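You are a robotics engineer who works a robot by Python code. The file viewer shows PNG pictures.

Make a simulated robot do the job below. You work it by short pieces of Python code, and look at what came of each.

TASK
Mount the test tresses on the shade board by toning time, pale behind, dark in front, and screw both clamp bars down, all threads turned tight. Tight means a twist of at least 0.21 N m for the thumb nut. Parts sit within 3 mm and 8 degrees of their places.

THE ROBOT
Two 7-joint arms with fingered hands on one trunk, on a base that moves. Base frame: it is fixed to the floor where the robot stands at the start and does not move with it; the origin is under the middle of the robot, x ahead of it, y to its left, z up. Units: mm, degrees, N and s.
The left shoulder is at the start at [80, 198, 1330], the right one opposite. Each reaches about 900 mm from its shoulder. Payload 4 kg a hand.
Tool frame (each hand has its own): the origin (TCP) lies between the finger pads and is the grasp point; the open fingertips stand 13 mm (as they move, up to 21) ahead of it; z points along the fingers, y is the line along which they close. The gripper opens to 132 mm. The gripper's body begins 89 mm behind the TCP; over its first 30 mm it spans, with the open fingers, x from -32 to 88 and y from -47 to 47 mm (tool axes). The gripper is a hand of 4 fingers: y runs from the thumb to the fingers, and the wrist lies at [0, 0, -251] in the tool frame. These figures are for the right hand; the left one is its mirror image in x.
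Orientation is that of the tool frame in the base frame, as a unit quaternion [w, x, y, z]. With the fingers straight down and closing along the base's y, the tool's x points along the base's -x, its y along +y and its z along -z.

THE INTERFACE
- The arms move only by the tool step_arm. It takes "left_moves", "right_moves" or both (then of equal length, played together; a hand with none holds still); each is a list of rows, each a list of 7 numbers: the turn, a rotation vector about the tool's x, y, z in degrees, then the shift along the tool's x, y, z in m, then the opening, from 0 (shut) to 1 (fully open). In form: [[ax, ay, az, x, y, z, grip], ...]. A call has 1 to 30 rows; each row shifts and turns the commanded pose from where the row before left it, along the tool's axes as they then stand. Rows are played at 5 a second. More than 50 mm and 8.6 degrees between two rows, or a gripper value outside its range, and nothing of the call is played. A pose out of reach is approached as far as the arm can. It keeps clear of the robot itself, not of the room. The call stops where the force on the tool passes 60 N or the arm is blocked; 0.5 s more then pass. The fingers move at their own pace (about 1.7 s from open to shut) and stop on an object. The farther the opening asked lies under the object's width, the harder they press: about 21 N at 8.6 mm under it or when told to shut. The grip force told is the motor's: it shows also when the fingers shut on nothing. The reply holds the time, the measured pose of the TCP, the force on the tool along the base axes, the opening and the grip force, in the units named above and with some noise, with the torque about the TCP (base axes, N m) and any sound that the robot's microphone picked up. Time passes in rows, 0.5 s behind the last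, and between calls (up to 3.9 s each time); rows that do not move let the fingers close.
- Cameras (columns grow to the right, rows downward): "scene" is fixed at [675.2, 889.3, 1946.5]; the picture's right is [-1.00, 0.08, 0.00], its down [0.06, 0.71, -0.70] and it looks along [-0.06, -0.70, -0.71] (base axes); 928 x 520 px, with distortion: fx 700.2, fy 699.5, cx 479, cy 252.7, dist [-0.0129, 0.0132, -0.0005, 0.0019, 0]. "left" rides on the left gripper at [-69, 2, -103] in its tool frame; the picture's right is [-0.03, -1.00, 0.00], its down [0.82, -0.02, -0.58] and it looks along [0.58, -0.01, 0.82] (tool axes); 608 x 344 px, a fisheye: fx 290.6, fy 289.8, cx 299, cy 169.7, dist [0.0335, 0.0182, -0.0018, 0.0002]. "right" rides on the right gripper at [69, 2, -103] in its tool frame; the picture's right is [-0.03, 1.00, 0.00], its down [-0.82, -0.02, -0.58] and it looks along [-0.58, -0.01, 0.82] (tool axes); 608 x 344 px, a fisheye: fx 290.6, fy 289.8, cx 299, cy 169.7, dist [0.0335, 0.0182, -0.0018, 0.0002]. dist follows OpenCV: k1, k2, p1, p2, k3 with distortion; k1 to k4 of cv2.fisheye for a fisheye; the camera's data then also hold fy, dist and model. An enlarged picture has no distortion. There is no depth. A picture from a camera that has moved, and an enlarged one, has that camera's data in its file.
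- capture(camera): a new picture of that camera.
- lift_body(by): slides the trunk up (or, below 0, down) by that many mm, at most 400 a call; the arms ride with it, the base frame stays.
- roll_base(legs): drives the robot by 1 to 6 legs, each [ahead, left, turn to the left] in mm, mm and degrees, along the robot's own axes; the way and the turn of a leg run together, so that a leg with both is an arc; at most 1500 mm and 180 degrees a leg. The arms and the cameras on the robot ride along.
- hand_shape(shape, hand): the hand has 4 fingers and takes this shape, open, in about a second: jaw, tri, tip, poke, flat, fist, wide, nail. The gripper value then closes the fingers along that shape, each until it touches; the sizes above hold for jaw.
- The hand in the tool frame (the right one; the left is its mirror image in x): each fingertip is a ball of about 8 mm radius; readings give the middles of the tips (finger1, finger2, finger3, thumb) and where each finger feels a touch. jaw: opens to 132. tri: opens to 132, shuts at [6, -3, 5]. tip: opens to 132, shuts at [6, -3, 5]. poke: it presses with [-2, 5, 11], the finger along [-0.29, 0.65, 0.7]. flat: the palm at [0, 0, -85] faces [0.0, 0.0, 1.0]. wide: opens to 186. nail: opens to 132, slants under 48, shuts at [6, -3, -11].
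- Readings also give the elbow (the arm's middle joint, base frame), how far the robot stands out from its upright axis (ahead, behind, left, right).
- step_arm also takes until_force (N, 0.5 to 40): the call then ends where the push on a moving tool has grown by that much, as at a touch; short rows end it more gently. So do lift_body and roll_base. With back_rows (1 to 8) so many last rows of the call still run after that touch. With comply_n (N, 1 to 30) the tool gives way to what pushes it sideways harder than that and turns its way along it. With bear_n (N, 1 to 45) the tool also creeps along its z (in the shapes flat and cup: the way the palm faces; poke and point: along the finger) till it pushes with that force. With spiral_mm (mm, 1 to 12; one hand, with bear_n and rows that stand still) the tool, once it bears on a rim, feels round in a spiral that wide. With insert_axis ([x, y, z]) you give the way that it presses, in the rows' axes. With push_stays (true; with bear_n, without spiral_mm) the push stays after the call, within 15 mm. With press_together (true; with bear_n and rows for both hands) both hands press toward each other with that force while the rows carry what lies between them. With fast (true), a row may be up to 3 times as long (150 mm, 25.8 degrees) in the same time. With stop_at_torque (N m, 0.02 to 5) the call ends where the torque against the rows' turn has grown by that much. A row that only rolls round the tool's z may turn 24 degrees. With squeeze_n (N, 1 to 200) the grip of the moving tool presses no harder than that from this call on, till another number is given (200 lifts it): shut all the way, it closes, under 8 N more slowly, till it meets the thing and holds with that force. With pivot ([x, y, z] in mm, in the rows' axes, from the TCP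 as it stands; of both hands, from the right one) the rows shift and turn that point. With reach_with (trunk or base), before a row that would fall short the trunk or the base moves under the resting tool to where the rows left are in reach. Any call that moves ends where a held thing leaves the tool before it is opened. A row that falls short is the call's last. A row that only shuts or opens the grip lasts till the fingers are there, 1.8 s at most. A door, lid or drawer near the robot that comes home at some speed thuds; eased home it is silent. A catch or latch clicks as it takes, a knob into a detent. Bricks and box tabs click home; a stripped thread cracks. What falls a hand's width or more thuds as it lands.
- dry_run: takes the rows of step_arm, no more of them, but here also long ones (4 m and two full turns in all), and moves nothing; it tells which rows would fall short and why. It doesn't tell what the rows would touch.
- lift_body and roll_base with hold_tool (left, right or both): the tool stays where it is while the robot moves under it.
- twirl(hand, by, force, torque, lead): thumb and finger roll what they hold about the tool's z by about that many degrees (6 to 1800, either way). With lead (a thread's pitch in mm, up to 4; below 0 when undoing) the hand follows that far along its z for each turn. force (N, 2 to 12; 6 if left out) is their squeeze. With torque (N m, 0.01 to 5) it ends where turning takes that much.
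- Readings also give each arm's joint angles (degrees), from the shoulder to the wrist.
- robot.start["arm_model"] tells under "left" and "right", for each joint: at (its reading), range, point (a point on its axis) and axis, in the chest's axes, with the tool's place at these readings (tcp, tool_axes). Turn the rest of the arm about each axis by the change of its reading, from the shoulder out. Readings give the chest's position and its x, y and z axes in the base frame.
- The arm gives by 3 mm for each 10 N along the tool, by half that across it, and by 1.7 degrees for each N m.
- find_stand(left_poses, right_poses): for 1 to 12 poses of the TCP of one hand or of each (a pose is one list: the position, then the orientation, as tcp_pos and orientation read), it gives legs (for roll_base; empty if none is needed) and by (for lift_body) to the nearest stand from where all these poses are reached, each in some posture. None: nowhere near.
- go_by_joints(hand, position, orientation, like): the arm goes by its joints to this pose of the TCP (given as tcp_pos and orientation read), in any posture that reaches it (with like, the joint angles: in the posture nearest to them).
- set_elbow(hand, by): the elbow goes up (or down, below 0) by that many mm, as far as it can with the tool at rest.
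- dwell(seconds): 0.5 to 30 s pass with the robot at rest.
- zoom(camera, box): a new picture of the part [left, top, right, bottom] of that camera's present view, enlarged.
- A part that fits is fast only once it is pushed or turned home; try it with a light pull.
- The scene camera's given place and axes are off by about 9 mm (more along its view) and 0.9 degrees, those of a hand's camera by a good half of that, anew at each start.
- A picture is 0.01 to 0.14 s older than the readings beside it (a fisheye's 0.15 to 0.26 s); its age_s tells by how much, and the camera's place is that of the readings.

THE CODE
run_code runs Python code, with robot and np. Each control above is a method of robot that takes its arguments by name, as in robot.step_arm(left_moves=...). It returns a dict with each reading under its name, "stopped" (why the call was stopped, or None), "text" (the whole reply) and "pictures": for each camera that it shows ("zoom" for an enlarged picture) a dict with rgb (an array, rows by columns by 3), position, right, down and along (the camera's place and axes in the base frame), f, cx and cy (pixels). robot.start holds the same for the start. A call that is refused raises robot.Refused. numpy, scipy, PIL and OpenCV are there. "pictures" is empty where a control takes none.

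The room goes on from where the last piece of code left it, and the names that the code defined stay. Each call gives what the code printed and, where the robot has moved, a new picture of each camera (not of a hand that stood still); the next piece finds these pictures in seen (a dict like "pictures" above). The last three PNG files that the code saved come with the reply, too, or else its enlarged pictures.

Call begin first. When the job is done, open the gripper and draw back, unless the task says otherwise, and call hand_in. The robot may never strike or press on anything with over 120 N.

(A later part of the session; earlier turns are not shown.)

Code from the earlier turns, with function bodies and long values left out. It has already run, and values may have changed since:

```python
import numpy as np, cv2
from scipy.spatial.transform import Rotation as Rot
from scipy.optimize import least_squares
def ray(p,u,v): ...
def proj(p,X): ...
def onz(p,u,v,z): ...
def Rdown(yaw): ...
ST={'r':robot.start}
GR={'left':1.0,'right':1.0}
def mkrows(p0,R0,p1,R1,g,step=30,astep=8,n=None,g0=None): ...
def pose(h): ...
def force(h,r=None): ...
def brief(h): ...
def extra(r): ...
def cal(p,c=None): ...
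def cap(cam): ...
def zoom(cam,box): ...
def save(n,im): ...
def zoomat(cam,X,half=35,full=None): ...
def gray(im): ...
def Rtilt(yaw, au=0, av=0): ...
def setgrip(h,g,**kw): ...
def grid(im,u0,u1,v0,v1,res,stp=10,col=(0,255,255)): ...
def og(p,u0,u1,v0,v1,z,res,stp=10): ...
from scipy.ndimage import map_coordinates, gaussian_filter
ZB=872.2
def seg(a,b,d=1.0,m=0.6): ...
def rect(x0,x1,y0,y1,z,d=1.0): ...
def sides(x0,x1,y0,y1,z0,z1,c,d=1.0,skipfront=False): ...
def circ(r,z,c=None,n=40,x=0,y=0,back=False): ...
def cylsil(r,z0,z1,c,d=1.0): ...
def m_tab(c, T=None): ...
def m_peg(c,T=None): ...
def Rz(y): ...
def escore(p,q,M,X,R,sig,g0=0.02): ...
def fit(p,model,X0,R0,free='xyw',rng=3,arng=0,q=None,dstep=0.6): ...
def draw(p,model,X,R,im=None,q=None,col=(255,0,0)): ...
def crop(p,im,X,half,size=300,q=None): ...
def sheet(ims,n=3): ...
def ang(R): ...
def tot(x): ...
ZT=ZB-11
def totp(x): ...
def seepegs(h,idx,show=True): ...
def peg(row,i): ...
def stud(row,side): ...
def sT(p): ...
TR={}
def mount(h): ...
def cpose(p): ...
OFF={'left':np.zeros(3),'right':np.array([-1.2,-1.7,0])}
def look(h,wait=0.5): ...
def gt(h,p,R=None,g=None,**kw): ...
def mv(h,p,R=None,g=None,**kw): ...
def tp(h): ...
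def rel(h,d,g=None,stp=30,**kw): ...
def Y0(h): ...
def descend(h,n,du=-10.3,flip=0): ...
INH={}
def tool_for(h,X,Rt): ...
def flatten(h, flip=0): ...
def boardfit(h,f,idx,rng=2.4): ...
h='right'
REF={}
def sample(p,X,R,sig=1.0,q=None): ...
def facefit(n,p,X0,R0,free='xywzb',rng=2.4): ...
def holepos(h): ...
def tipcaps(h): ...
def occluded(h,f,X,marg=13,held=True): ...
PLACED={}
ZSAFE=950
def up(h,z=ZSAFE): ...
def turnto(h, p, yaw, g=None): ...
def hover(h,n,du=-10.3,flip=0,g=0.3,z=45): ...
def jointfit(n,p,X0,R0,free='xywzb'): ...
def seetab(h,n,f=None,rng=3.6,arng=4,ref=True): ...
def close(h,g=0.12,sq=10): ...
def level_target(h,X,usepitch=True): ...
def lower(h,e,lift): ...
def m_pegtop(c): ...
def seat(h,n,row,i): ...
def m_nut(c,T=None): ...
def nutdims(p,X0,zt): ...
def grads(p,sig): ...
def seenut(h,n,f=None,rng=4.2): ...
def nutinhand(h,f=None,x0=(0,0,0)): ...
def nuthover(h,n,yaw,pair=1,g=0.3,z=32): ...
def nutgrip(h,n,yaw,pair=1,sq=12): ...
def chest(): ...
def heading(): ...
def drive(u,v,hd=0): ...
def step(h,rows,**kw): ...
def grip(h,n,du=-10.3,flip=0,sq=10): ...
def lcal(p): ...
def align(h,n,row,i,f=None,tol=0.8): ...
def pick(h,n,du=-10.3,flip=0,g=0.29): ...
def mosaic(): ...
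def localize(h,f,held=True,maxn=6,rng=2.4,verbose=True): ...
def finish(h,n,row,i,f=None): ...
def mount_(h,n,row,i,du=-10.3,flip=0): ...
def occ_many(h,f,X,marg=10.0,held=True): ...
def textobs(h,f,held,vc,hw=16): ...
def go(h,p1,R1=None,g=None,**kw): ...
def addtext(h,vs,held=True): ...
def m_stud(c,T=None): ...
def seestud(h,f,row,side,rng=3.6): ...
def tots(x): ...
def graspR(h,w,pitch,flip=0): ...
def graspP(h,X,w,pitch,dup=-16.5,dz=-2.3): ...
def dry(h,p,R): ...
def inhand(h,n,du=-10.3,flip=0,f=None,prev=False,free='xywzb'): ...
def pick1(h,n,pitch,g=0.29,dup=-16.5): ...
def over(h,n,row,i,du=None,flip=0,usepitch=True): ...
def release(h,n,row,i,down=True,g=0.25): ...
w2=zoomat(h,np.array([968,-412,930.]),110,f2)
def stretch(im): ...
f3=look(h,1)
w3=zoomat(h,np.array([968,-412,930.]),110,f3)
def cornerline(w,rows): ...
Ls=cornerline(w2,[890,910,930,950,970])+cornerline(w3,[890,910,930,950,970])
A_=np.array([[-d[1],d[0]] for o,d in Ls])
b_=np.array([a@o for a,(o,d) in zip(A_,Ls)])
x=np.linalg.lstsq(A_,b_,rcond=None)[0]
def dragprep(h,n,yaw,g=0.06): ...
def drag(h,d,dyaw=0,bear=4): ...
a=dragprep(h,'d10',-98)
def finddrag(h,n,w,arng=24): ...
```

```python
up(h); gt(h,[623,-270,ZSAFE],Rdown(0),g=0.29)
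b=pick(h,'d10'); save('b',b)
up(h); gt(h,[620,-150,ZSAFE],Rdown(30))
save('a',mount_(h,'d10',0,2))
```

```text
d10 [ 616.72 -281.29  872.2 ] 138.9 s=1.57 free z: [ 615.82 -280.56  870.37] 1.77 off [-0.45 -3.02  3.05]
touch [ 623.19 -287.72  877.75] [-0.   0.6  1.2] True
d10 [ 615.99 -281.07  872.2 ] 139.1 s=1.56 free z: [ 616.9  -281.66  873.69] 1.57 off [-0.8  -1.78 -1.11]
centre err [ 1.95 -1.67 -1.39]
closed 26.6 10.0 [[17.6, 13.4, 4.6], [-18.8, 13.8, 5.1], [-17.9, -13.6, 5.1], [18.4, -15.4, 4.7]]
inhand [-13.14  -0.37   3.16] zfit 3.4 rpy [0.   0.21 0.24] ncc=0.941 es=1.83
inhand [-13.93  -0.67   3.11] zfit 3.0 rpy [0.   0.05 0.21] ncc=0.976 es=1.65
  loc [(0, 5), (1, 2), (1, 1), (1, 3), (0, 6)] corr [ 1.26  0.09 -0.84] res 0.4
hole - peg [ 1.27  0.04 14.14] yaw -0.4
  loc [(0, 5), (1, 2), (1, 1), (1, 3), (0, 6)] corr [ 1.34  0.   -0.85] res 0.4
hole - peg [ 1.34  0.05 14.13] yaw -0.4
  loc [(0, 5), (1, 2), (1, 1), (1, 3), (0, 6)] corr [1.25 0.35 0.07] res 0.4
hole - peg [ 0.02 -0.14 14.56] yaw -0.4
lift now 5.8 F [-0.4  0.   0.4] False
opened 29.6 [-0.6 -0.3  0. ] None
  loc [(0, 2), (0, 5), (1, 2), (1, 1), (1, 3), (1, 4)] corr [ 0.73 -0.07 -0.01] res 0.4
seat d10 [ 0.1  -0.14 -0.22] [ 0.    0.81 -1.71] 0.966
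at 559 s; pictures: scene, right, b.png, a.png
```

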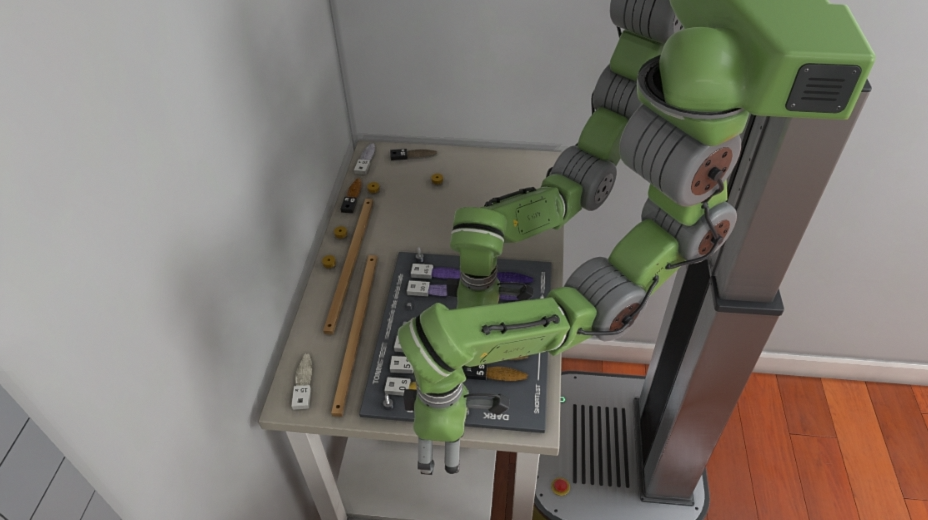

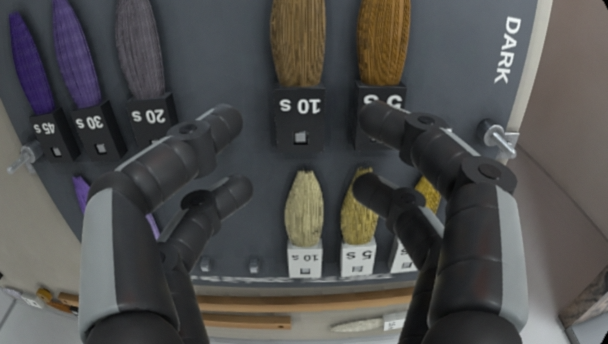

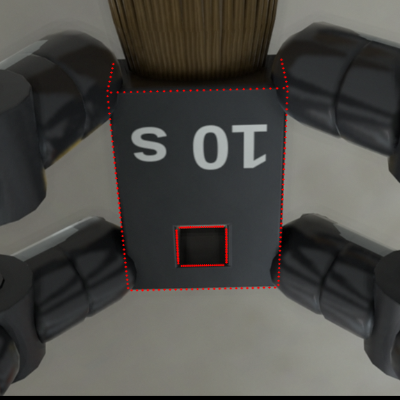

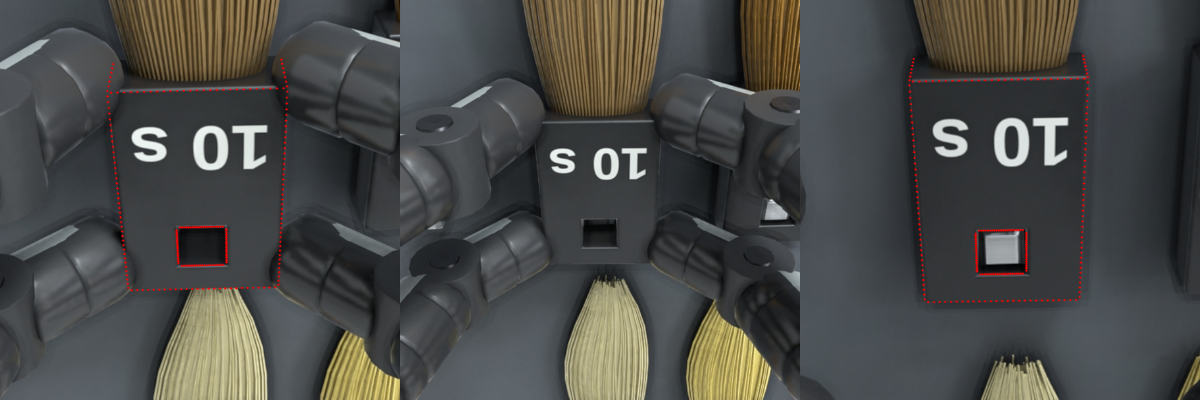

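```python
def grip(h,n,du=-10.3,flip=0,sq=10):
    descend(h,n,du,flip)
    for k in range(3):
        f=look(h); t,R=cpose(f); X,w=TR[n]
        if abs(t[2]-ZT-14.3)>3.5: raise RuntimeError('touch height odd')
        X0=np.array([X[0],X[1],t[2]-3.3]); p=zoomat(h,X0-Rz(w)[:,0]*10,34,f)
        X,Rr,s=facefit(n,p,X0,Rz(w),'xyw'); e=X+Rr[:,0]*du-t; print('centre err',e[:2],'ncc %.2f'%s)
        el=Rr.T@e
        if abs(el[0])<1.1 and abs(el[1])<1.6: break
        rel(h,[e[0]*0.8,e[1]*0.8,1.0]); step(h,mkrows(*pose(h),pose(h)[0]+[0,0,-4],pose(h)[1],GR[h],1),until_force=2.5)
    if force(h)[2]<1.5: rel(h,[0,0,-0.6])
    close(h,g=0.12,sq=sq)
    rel(h,[0,0,16],stp=8); rel(h,[0,0,30])
    return inhand(h,n,du,flip)
up(h); gt(h,[700,-100,ZSAFE],Rdown(0),g=0.45); gt(h,[800,-260,ZSAFE],Rdown(-40))
a=dragprep(h,'d15',-78)
drag(h,[-12,33],0)
b=finddrag(h,'d15',22); save('a',np.hstack([a,b]))
```

```text
d15 [ 849.68 -337.71  872.2 ] 11.8 s=1.78 free z: [ 849.83 -338.48  870.73] 1.91 off [-0.66 -1.59  2.38]
touch [ 836.35 -322.66  889.18] [ 0.7 -0.7  0.5] [None, None, [-14.4, -10.2, 14.2], None]
right p [ 826.16 -289.11  886.1 ] yaw -78.1 z [0.004, -0.012, -1.0] F [ 0.2 -0.8  3.6] T [-0.13  0.02 -0.01] gap 6.7 gf 0.1 stop None
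   > right_touch: [-, [-21.9, 10.9, 13.8], [-18.6, -10.0, 14.2], -]
d15 [ 839.5  -306.37  872.2 ] 14.9 s=1.81 free z: [ 839.44 -306.14  872.65] 1.82 off [-0.59 -2.81  2.34]
at 578 s; pictures: scene, right, a.png
```

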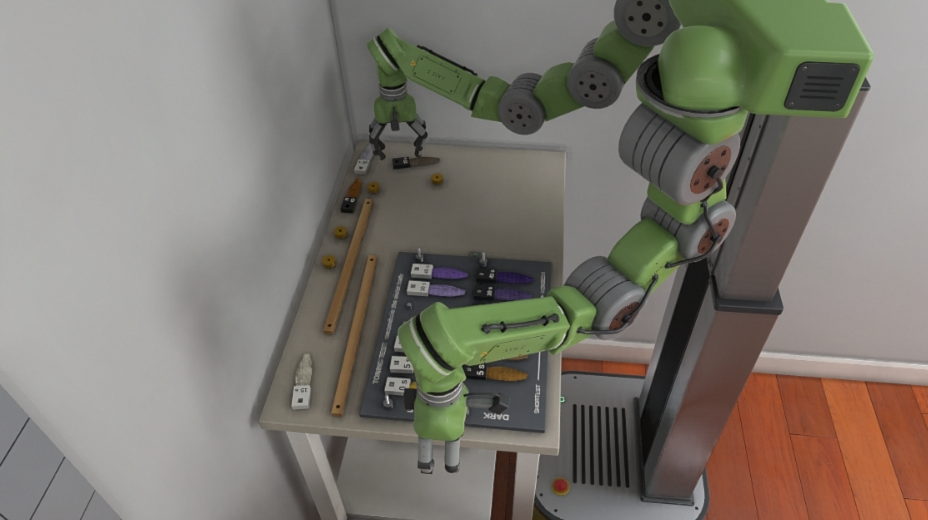

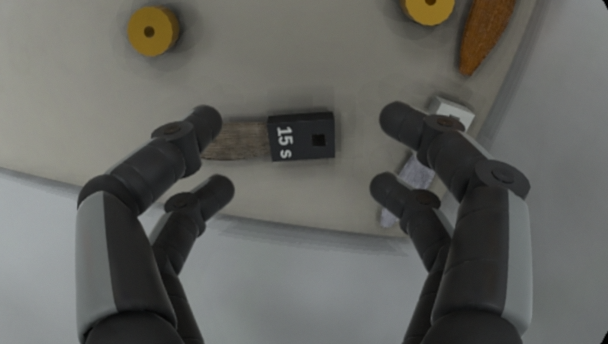

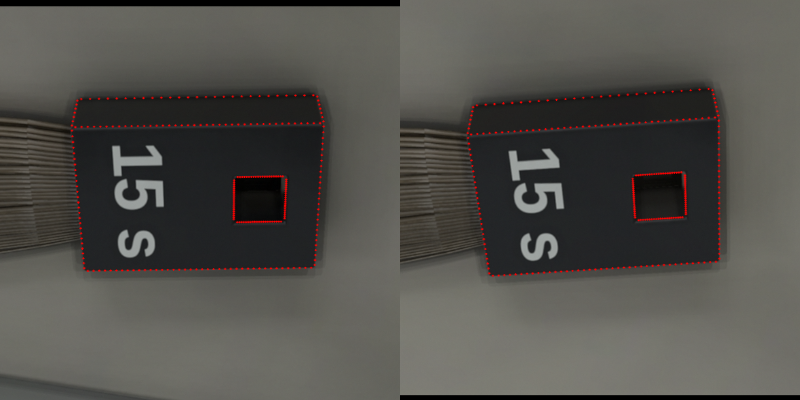

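```python
b=pick(h,'d15'); save('b',b)
up(h); gt(h,[700,-150,ZSAFE],Rdown(0))
save('a',mount_(h,'d15',0,3))
```

```text
d15 [ 839.18 -306.34  872.2 ] 15.5 s=1.49 free z: [ 839.58 -306.14  871.31] 1.51 off [-0.39 -2.57  0.09]
touch [ 829.67 -310.69  874.19] [-0.9  0.4  1. ] True
centre err [-0.11  0.55] ncc 1.00
closed 27.3 9.8 [[18.2, 13.6, 3.9], [-18.1, 13.8, 3.5], [-18.0, -14.6, 4.2], [17.8, -13.8, 6.1]]
inhand [-11.81  -0.3    2.93] zfit 2.8 rpy [-0.   -0.38  0.07] ncc=0.961 es=1.72
inhand [-11.75  -0.46   2.94] zfit 2.9 rpy [-0.    0.41  0.05] ncc=0.981 es=1.59
  loc [(0, 6), (0, 0), (1, 3), (1, 4), (1, 2)] corr [ 1.32  0.74 -0.38] res 0.6
hole - peg [ 1.64 -1.8  14.21] yaw -0.1
  loc [(0, 6), (0, 0), (1, 3), (1, 4), (1, 2)] corr [ 0.48 -0.44  0.2 ] res 0.4
hole - peg [ 0.76 -1.16 14.69] yaw -0.1
  loc [(0, 0), (0, 6), (1, 3), (1, 2), (1, 4)] corr [0.66 0.06 0.29] res 0.5
hole - peg [ 0.54  0.39 14.17] yaw -0.1
lift now 4.5 F [ 0.7  0.2 -0.1] False
opened 30.5 [ 0.4 -0.4 -0.6] None
  loc [(0, 3), (0, 0), (0, 6), (1, 3), (1, 2), (1, 4)] corr [ 1.84 -0.32 -0.18] res 0.8
seat d15 [ 0.13 -0.2   0.02] [ 0.   -0.56 -1.23] 0.988
at 606 s; pictures: scene, right, b.png, a.png
```

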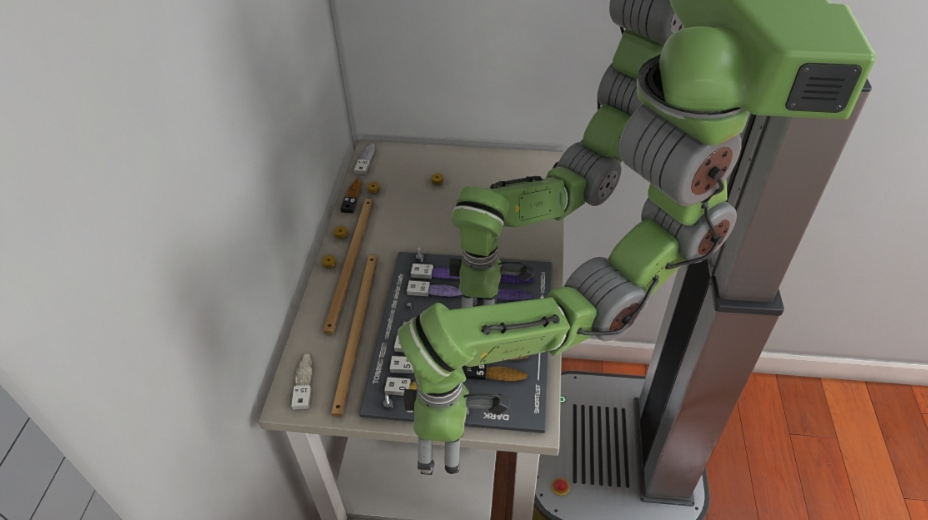

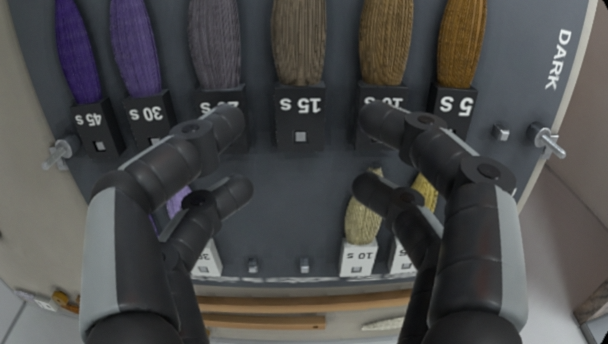

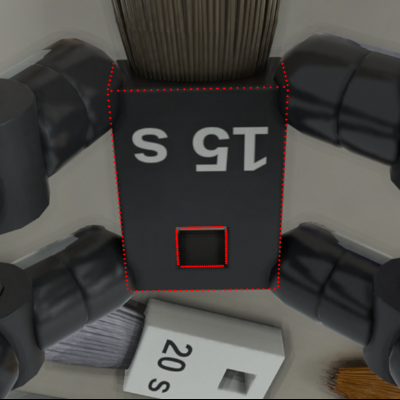

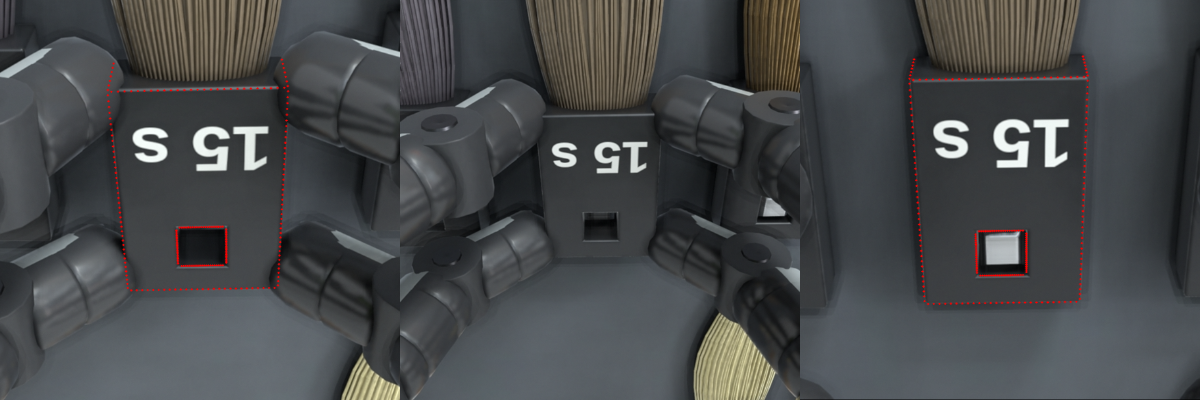

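```python
up(h); gt(h,[700,0,ZSAFE],Rdown(0),g=0.45)
drive(260,20)
gt(h,[840,-270,ZSAFE],Rdown(-4))
a=dragprep(h,'p20',-4); print(ST['r']['right_joint angles'])
drag(h,[-55,6],0)
b=finddrag(h,'p20',98); save('a',np.hstack([a,b]))
```

```text
base [ 260.37   14.44 1388.  ] 0.0 None
p20 [ 919.21 -275.63  872.2 ] 86.6 s=2.05 free z: [ 919.93 -275.67  870.89] 2.19 off [-0.43 -4.16  2.1 ]
touch [ 903.75 -285.15  889.7 ] [-0.1 -0.6  1.2] None
[10.4, 44.5, 4.6, 42.5, 143.9, 111.9, 47.2]
right p [ 848.23 -275.3   885.4 ] yaw -4.2 z [0.002, 0.004, -1.0] F [-0.4 -0.8  4.3] T [-0.03 -0.07  0.  ] gap 8.1 gf 0.0 stop None
   > right_touch: [-, -, [-18.4, -11.5, 14.6], -]
p20 [ 868.18 -270.42  872.2 ] 100.0 s=2.30 free z: [ 867.78 -270.42  872.92] 2.33 off [-2.04 -3.16  2.08]
at 627 s; pictures: scene, right, left, a.png
```

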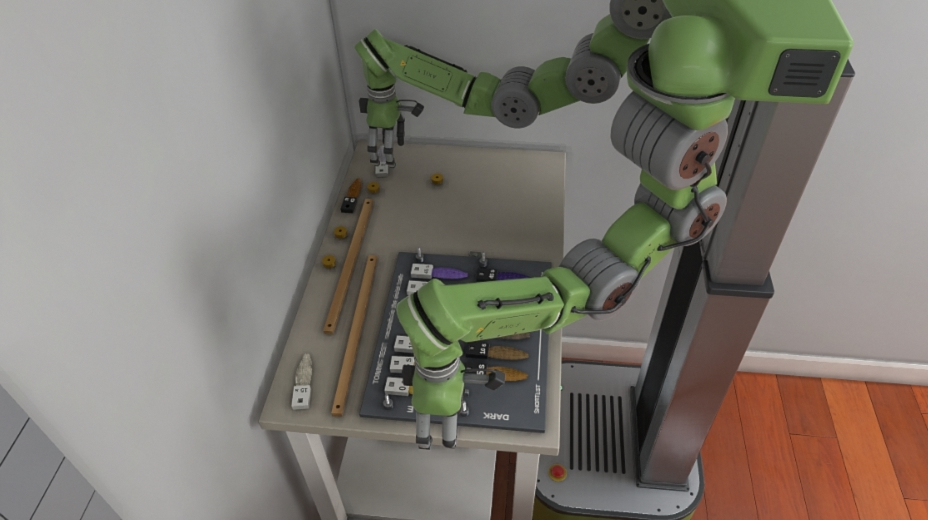

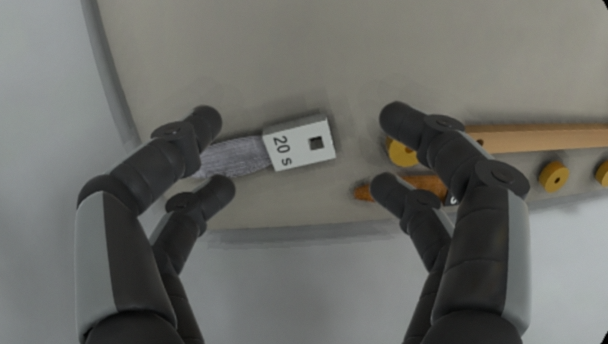

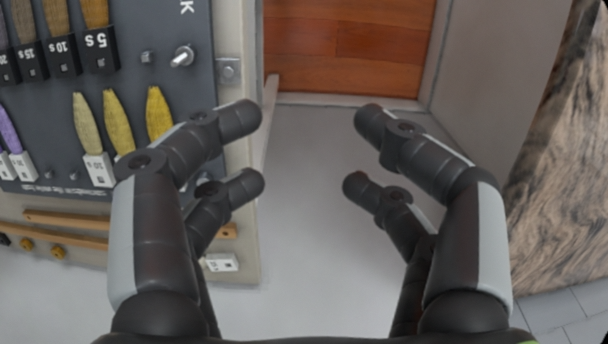

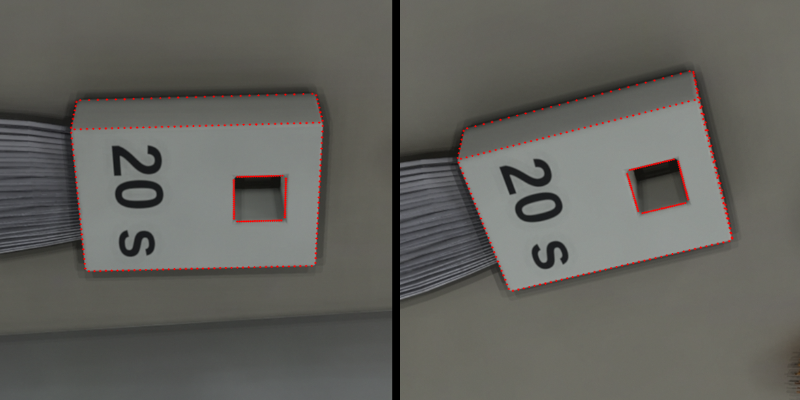

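```python
setgrip(h,0.29)
b=pick(h,'p20'); save('b',b)
up(h); gt(h,[780,-150,ZSAFE],Rdown(40))
save('a',mount_(h,'p20',1,4))
```

```text
p20 [ 870.47 -270.5   872.2 ] 100.1 s=2.27 free z: [ 870.41 -270.13  871.52] 2.30 off [-0.33 -2.47  1.68]
touch [ 871.84 -280.19  876.68] [-0.5 -0.1  0. ] True
centre err [-0.19 -0.66] ncc 0.99
closed 27.9 10.0 [[17.3, 13.8, 3.7], [-18.0, 12.5, 4.5], [-18.4, -15.2, 3.1], [18.3, -13.9, 4.0]]
inhand [-10.72  -0.6    3.37] zfit 3.9 rpy [-0.   -1.1  -0.84] ncc=0.951 es=1.43
inhand [-11.14  -0.44   3.23] zfit 3.0 rpy [-0.    0.16 -0.74] ncc=0.936 es=1.84
  loc [(1, 1), (1, 0), 'T185:0.99', 'T260:0.99'] corr [ 1.72 -0.61 -0.34] res 1.5
hole - peg [ 1.62 -1.72 16.37] yaw 0.2
  loc [(1, 1), (1, 0), 'T137:0.93', 'T187:0.99', 'T262:1.00'] corr [ 1.46 -0.64  0.47] res 1.3
hole - peg [ 0.36 -0.11 16.39] yaw 0.2
lift now 5.7 F [ 0.3 -0.4 -0.1] False
opened 29.7 [-1.2 -0.7 -0.2] None
  loc [(1, 4), (1, 1), (1, 0), 'T137:0.99', 'T187:0.99'] corr [1.22 0.02 0.34] res 0.9
seat p20 [-10.47  -1.77  18.07] [0.   9.76 6.  ] 0.064
at 655 s; pictures: scene, right, b.png, a.png
```

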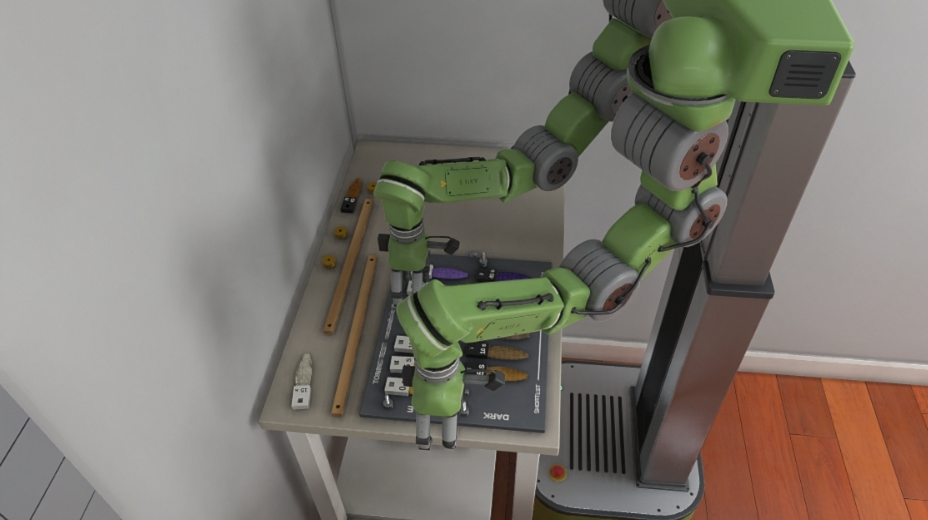

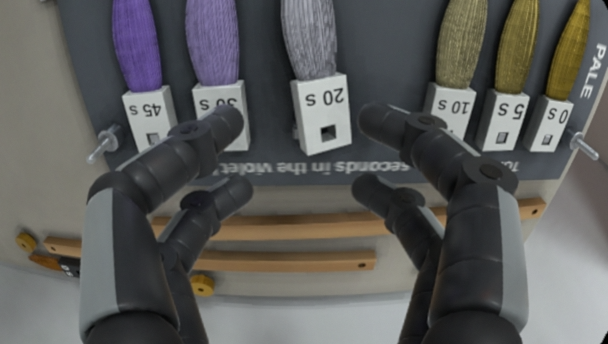

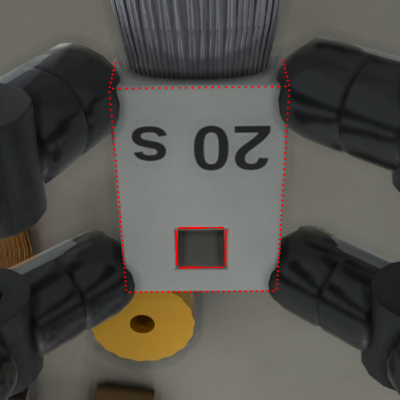

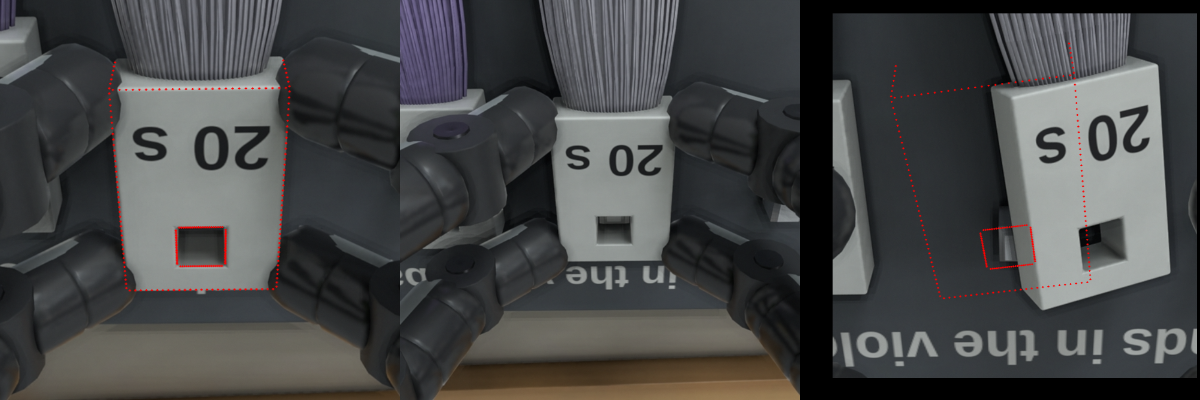

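```python
del PLACED[(1,4)]
setgrip(h,0.6); f=look(h); localize(h,f,held=False)
p=zoomat(h,peg(1,4)+[-10,12,12],40,f); save('a',p['rgb']); PP=p
s=cap('scene'); 
l=cap('left'); uv=proj(l,peg(1,4)+[-20,10,10])[0]; print(uv)
```

```text
loc [(1, 3), (1, 5), (1, 1), (1, 0), 'T137:0.98', 'T87:0.98', 'T187:0.99'] corr [0.98 0.03 0.68] res 1.3
[ 39.24 165.8 ]
at 657 s; pictures: scene, right, a.png
```

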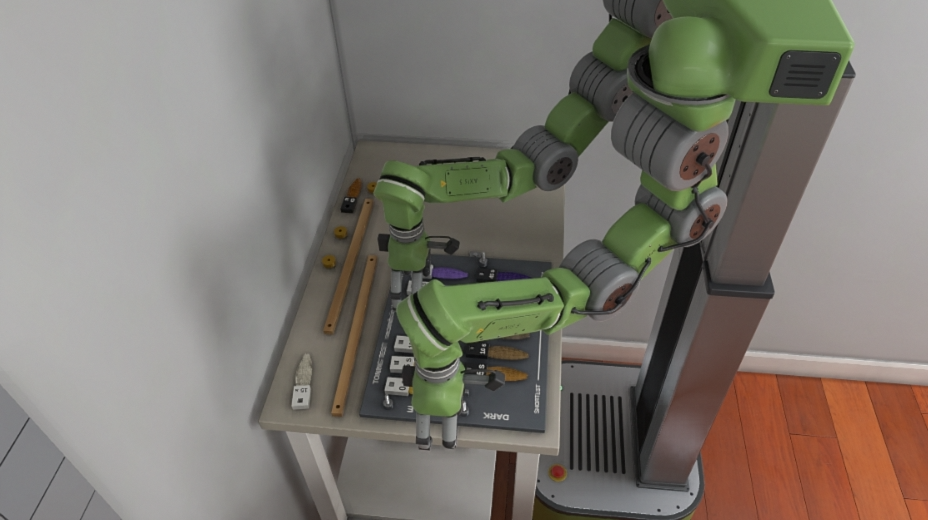

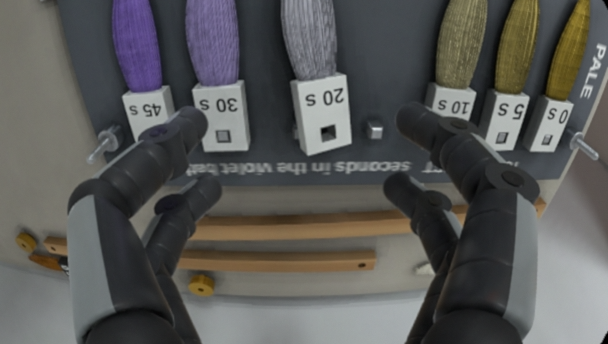

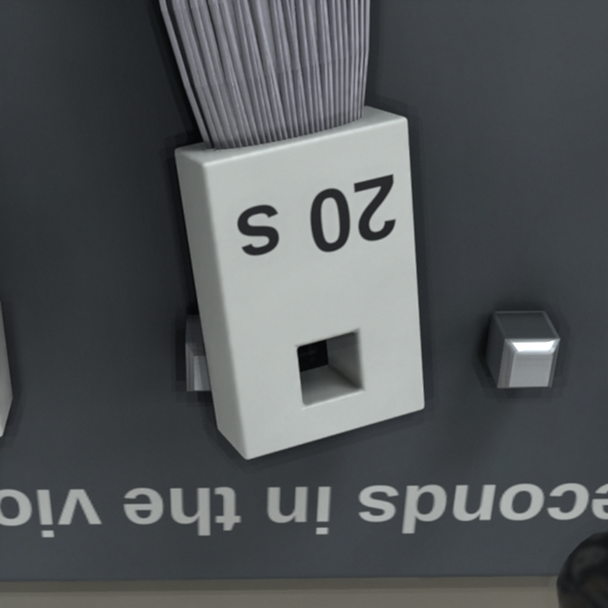

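```python
q=lcal(PP)
pts=[((-30.7,-13.9,0),(205,166)),((-30.7,13.9,0),(407,118)),((10,13.9,0),(424,408)),((10,-13.9,0),(247,460)),((-30.7,-13.9,-11),(175,150)),((10,-13.9,-11),(218,429)),((-4.35,-4.35,0),(297,345)),((-4.35,4.35,0),(359,328)),((4.35,4.35,0),(365,388)),((4.35,-4.35,0),(303,406))]
A_=np.array([a for a,b in pts]); B_=np.array([b for a,b in pts])
def f_(x): return (proj(q,A_@Rot.from_euler('xyz',x[3:],degrees=True).as_matrix().T+x[:3])-B_).ravel()
o=least_squares(f_,np.r_[peg(1,4)+[0,15,16],-20,0,0]); print(o.x,np.abs(o.fun).max(),o.x[:3]-peg(1,4))
Rt=Rot.from_euler('xyz',o.x[3:],degrees=True).as_matrix(); Xt=o.x[:3]
for c in [(a,b,z) for a in (-30.7,10) for b in (-13.9,13.9) for z in (0,-11)]: print(c,Xt+Rt@np.array(c)-peg(1,4))
```

```text
[731.01 152.93 890.11 -20.43  -5.11   6.98] 3.2835615662020814 [-4.58 16.17 17.91]
(-30.7, -13.9, 0) [-33.77  -0.53  20.01]
(-30.7, -13.9, -11) [-32.4   -4.23   9.74]
(-30.7, 13.9, 0) [-36.08  25.43  10.34]
(-30.7, 13.9, -11) [-34.7   21.73   0.07]
(10, -13.9, 0) [ 6.46  4.39 23.63]
(10, -13.9, -11) [ 7.84  0.69 13.37]
(10, 13.9, 0) [ 4.16 30.36 13.97]
(10, 13.9, -11) [ 5.53 26.66  3.7 ]
at 657 s; pictures: none, as the robot has not moved
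```

```python
P=peg(1,4)
setgrip(h,0.38)
gt(h,P+[-1,18,45],Rdown(5)); f=look(h); localize(h,f,held=False)
gt(h,P+[-1,18,30],stp=8)
r=mv(h,P+[-1,18,22.5],stp=1.5,until_force=2.5,verbose=True)
if not r['stopped']:
    r=rel(h,[-1,14,0],stp=1.0,until_force=3,verbose=True)
rel(h,[0,-2,0]); rel(h,[0,0,22],stp=8)
f=look(h); localize(h,f,held=False); p=zoomat(h,P+[-10,18,12],40,f); save('a',p['rgb'])
```

```text
loc [(1, 3), (1, 6), (1, 0), 'T156:0.98', 'T206:0.99'] corr [ 1.48 -0.81 -0.96] res 1.2
right p [734.15 159.04 894.  ] yaw 4.9 z [0.004, 0.003, -1.0] F [0.4 1.  0.2] T [0.02 0.03 0.  ] gap 51.1 gf 0.1 stop None
right p [734.42 170.88 894.2 ] yaw 4.9 z [0.006, 0.003, -1.0] F [-0.4 -0.4  1.3] T [0.   0.05 0.02] gap 51.1 gf 0.0 stop None
  loc [(1, 3), (1, 6), (1, 0), 'T167:0.99', 'T217:0.98', 'T42:0.94'] corr [ 0.76 -0.72  0.54] res 1.1
at 667 s; pictures: scene, right, a.png
```

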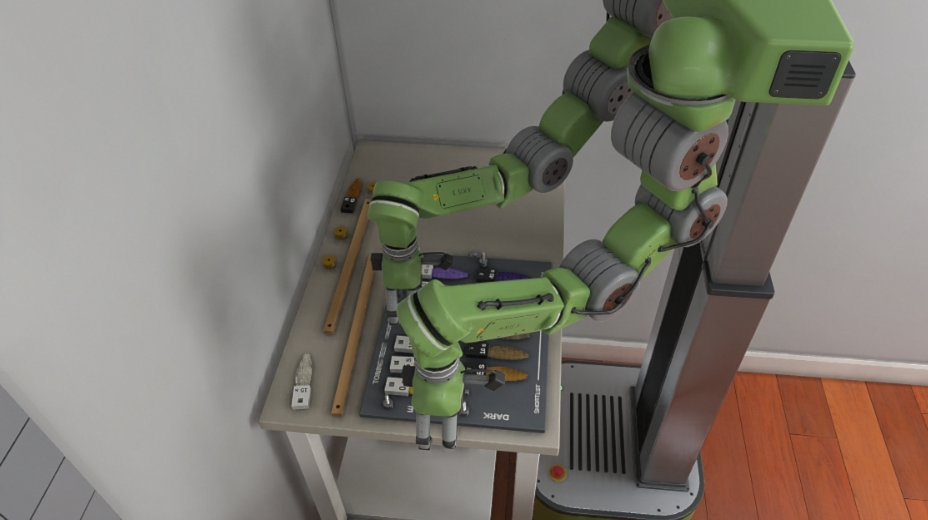

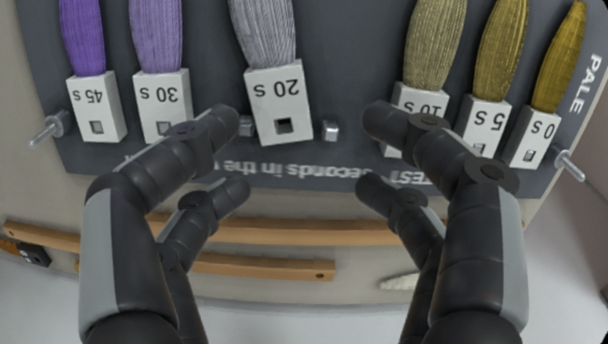

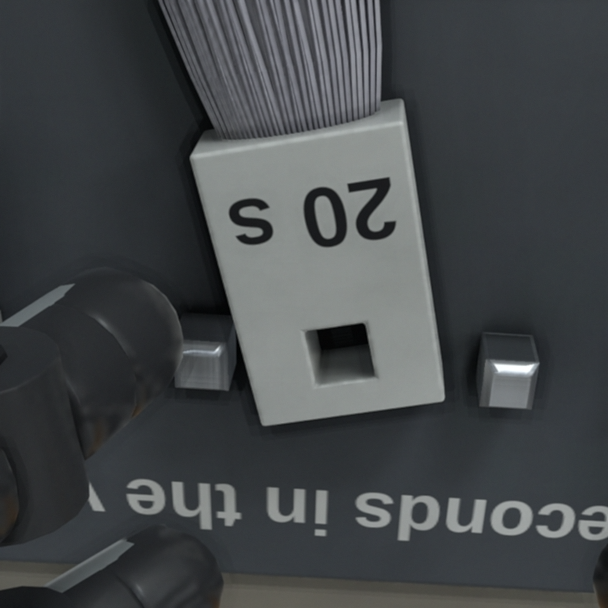

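```python
def seetab(h,n,f=None,rng=3.6,arng=4,ref=True):
    f=f or look(h); X,w=TR[n]; zt=X[2]
    p=zoomat(h,X-Rz(w)[:,0]*10,34,f)
    X,R,s=fit(p,m_tab,X,Rz(w),rng=rng,arng=arng)
    X2,R2,s2=fit(p,m_tab,X,R,'xywz',rng=0)
    TR[n]=(np.array([X2[0],X2[1],zt]),ang(R2)); OFF[h]=OFF[h]+[0,0,zt-X2[2]]
    if ref: REF[n]=(p,X2,R2)
    print(n,X,'%.1f s=%.2f'%(ang(R),s),'free z:',X2,'%.2f'%s2,'off',OFF[h])
    return crop(p,draw(p,m_tab,X2,R2),X2-R2[:,0]*10,34,400)
q=cal(p); c4=[onz(q,*uv,ZB+11) for uv in [(192,158),(407,120),(444,402),(262,427)]]
w=np.degrees(np.arctan2(*(c4[2]+c4[3]-c4[0]-c4[1])[1::-1])); X=np.mean(c4,0)+Rz(w)[:,0]*10.3; print(X-P,w,[np.linalg.norm(c4[i]-c4[i-1]).round(1) for i in range(4)])
X2,R2,s=fit(p,m_tab,X,Rz(w),'xywzab',rng=1.2); print(X2-P,Rot.from_matrix(R2).as_euler('xyz',degrees=True),s)
TR['p20']=(X,w)
save('a',pick1(h,'p20',22,g=0.28,dup=-20))
```

```text
[-5.44 21.57 11.  ] 11.844510409666634 [np.float64(40.5), np.float64(27.9), np.float64(40.9), np.float64(27.6)]
[-6.   21.6  11.88] [-0.94  0.39 12.21] 2.6248159781137974
p20 [730.63 157.78 883.2 ] 12.4 s=2.39 free z: [729.02 157.42 884.72] 2.59 off [-0.54 -2.08 -1.55]
right p [725.06 159.81 894.9 ] yaw 12.3 z [0.362, 0.084, -0.929] F [ 0.3 -0.4  0.1] T [ 0.   -0.01  0.  ] gap 34.4 gf 0.0 stop stopped in row 6 (right hand): the force on the tool changed by as much as was asked; the commanded pose now lies on the row's line, as far along as the tool got
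   > stopped in row 6 (right hand): the force on the tool changed by as much as was asked; the commanded pose now lies on the row's line, as far along as the tool got
p20 [730.09 158.07 883.2 ] 12.6 s=2.44 free z: [730.43 158.16 883.22] 2.47 off [-0.97 -2.26  0.05]
centre err [ 1.67 -0.46 -2.77]
Traceback (most recent call last):
  File "code79", line 15, in <module>
    save('a',pick1(h,'p20',22,g=0.28,dup=-20))
             ~~~~~^^^^^^^^^^^^^^^^^^^^^^^^^^^
  File "code65", line 22, in pick1
    if abs(e[2])>2.5: raise RuntimeError('touch height odd')
                      ^^^^^^^^^^^^^^^^^^^^^^^^^^^^^^^^^^^^^^
RuntimeError: touch height odd
at 673 s; pictures: scene, right, 1371_zoom.png, 1376_zoom.png
```

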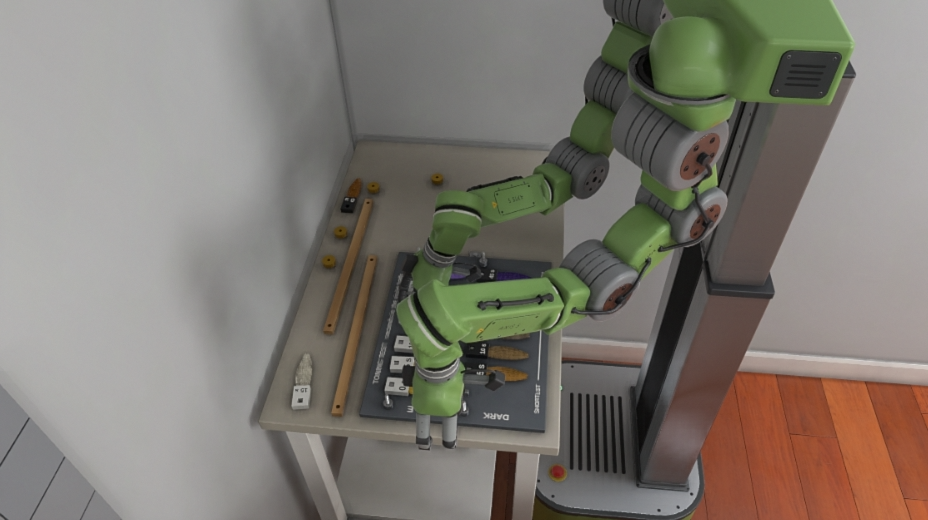

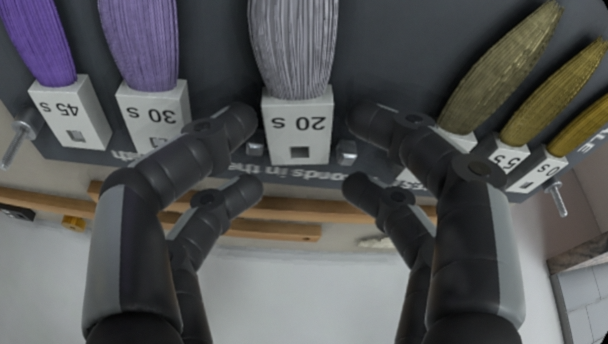

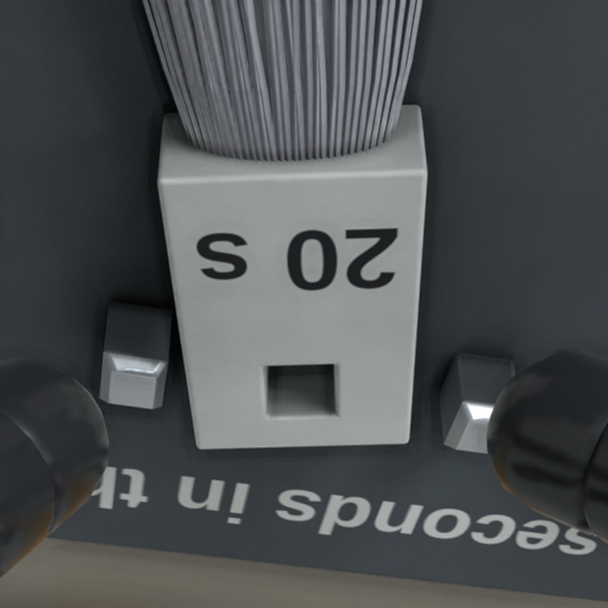

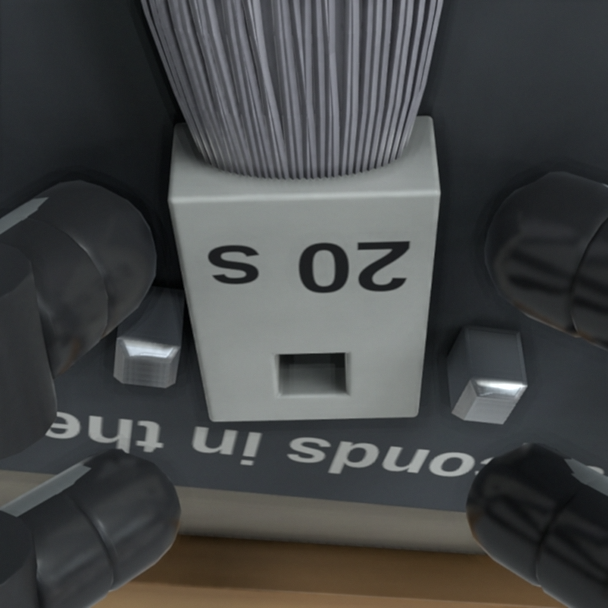

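```python
X,w=TR['p20']; t,R=graspP(h,X,w,22,-20)
rel(h,[1.2,-0.3,-2.3],verbose=True)
if force(h)[2]<1.2: rel(h,[0,0,-0.8],verbose=True)
close(h,g=0.07,sq=12)
INH[h]=(R.T@(X-t-[0,0,0.5]),R.T@Rz(w)); print(INH[h][0])
rel(h,[0,0,18],stp=6); rel(h,[0,0,20])
save('a',inhand(h,'p20',prev=True)); brief(h)
```

```text
right p [725.44 159.98 894.7 ] yaw 12.4 z [0.363, 0.087, -0.928] F [-1.  -0.1  2.7] T [-0.02  0.05  0.  ] gap 34.7 gf 0.1 stop None
   > right_touch: [[22.6, 26.2, 14.4], -, -, [23.4, -28.6, 13.9]]
closed 21.2 12.3 [[17.6, 14.0, 4.6], None, None, [19.1, -14.4, 6.8]]
[-1.22  0.   10.82]
inhand [ 0.2   0.85 11.03] zfit 11.3 rpy [ 0.62 21.19  1.67] ncc=0.800 es=1.65
right p [726.82 159.12 929.1 ] yaw 12.3 z [0.364, 0.083, -0.928] F [ 0.6 -0.2 -1. ] T [-0.    0.01  0.  ] gap 18.7 gf 5.8 stop None
at 677 s; pictures: scene, right, a.png
```

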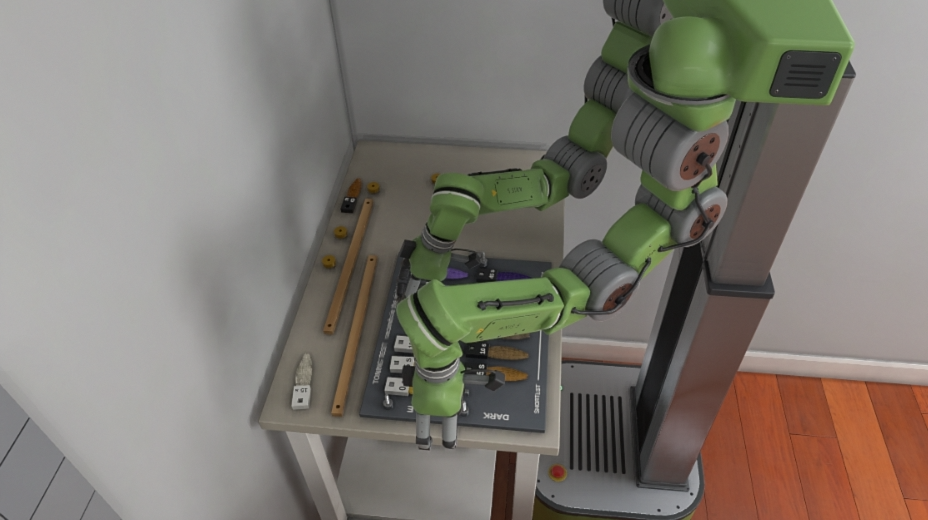

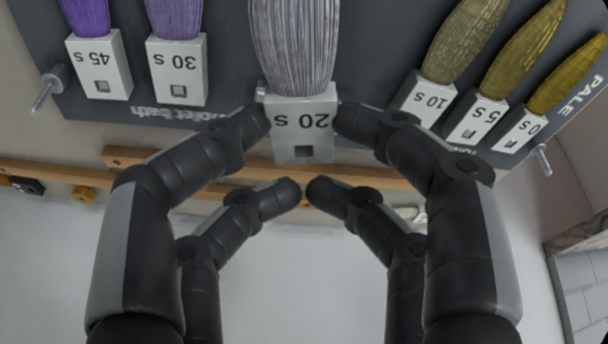

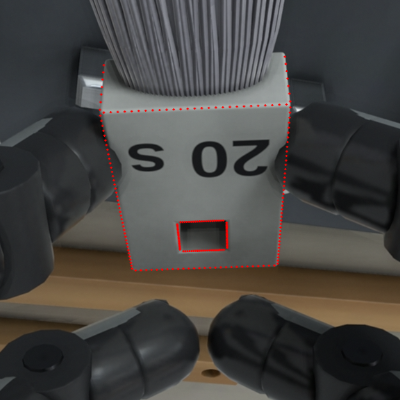

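```python
def laydown(h,n,X,w):
    t,R=tool_for(h,np.array(X,float),Rz(w))
    up(h); gt(h,[t[0],t[1],ZSAFE],R,stp=20); gt(h,t+[0,0,7],R,stp=12)
    r=step(h,mkrows(*pose(h),pose(h)[0]+[0,0,-10],pose(h)[1],GR[h],1.2),until_force=2.0); print('down',holepos(h)[0],bool(r['stopped']))
    step(h,[[0,0,0,0,0,0,0.33]]*2); rel(h,[0,0,12],stp=6); rel(h,[0,0,25])
    TR[n]=(np.array(X,float),w); return seetab(h,n)
a=laydown(h,'p20',[690,-130,ZB],5)
b=pick(h,'p20'); save('a',np.hstack([a,b]))
```

```text
down [ 690.89 -131.32  872.11] True
p20 [ 691.83 -131.26  872.2 ] 4.8 s=2.13 free z: [ 691.45 -131.28  872.65] 2.15 off [-1.95 -1.91 -0.28]
p20 [ 691.36 -132.36  872.2 ] 4.8 s=2.21 free z: [ 691.83 -132.33  871.31] 2.27 off [-2.14 -3.05  1.97]
touch [ 680.61 -133.95  876.77] [-0.3 -0.2 -0.1] True
centre err [-0.23  0.47] ncc 0.99
closed 25.9 10.0 [[18.4, 14.3, 4.0], [-17.7, 13.8, 4.0], [-17.9, -13.2, 5.6], [17.7, -13.7, 4.6]]
inhand [-10.55   0.16   2.97] zfit 2.9 rpy [-0.   -0.44 -0.99] ncc=0.928 es=1.20
at 698 s; pictures: scene, right, a.png
```

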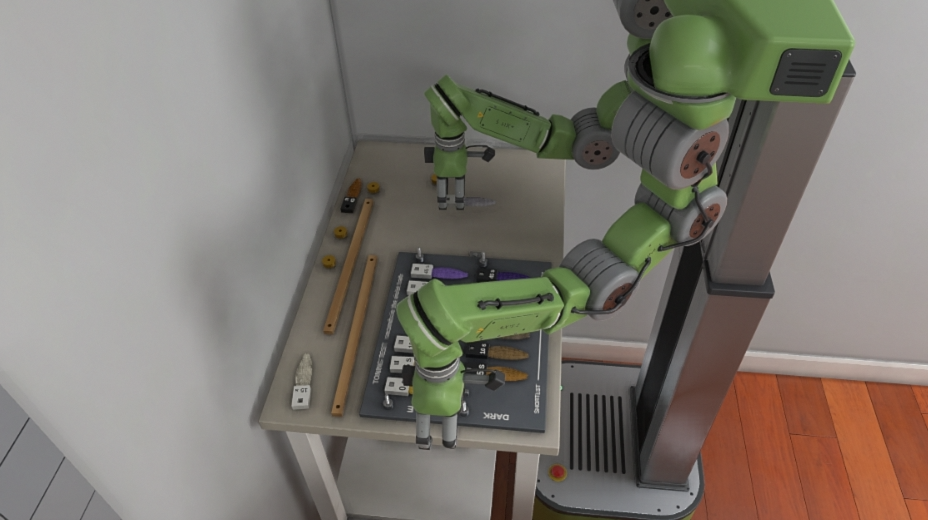

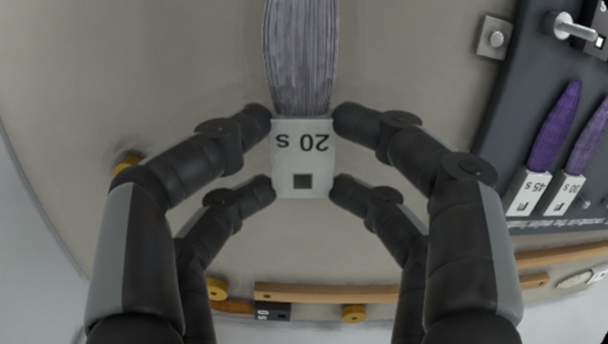

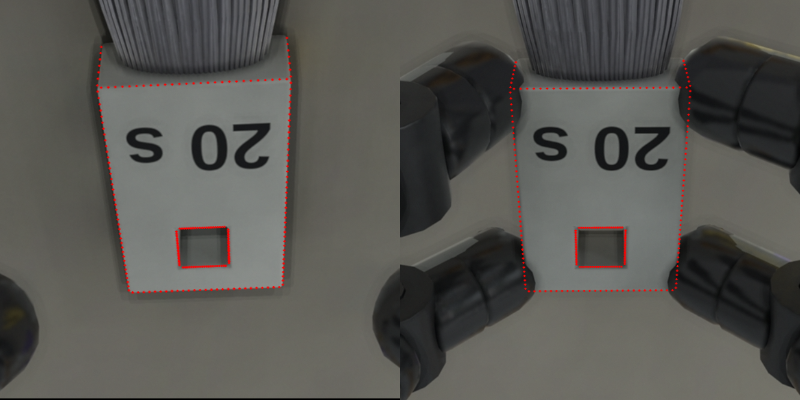

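```python
def finish(h,n,row,i,f=None):
    e,ims=align(h,n,row,i,f)
    l,d=lower(h,e,3.0)
    if l>6.3: save('a',d); raise RuntimeError('not on the peg')
    r=step(h,[[0,0,0,0,0,0,0.27]]*3); print('opened',r[h+'_finger_gap'],force(h).round(1),r.get(h+'_touch'))
    d2=cv2.resize(zoomat(h,holepos(h)[0]-[10,0,0],45)['rgb'],(400,400))
    rel(h,[0,0,3],stp=1.5,g=0.29); rel(h,[0,0,6],stp=2,g=0.32); rel(h,[0,0,30],stp=10,g=0.36)
    s=seat(h,n,row,i)
    return np.hstack([d,d2,s])
c,f=over(h,'p20',1,4,usepitch=False)
save('a',finish(h,'p20',1,4,f))
```

```text
inhand [-11.15   0.67   2.84] zfit 2.6 rpy [-0.   -0.63 -0.72] ncc=0.927 es=1.82
  loc [(1, 1), (1, 0), 'T137:0.95', 'T187:0.92', 'T262:0.99'] corr [ 1.64 -1.42 -0.  ] res 1.3
hole - peg [ 2.13  0.03 14.29] yaw 0.4
  loc [(1, 1), (1, 0), 'T136:0.98', 'T86:0.84', 'T186:0.93', 'T261:1.00'] corr [ 0.72 -0.23  0.09] res 1.4
hole - peg [-0.42  0.1  14.69] yaw 0.4
lift now 2.0 F [-0.1 -0.5 -0.2] False
opened 35.1 [-0.1  2.7  0.8] [None, None, [-18.5, -33.8, 3.6], [17.6, -33.3, 3.5]]
  loc [(1, 4), (1, 1), (1, 0), 'T138:0.98', 'T188:0.99'] corr [ 0.13 -1.62  0.67] res 0.7
seat p20 [-0.28  0.32  0.45] [-0.   -0.11  2.18] 0.981
at 713 s; pictures: scene, right, a.png
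```

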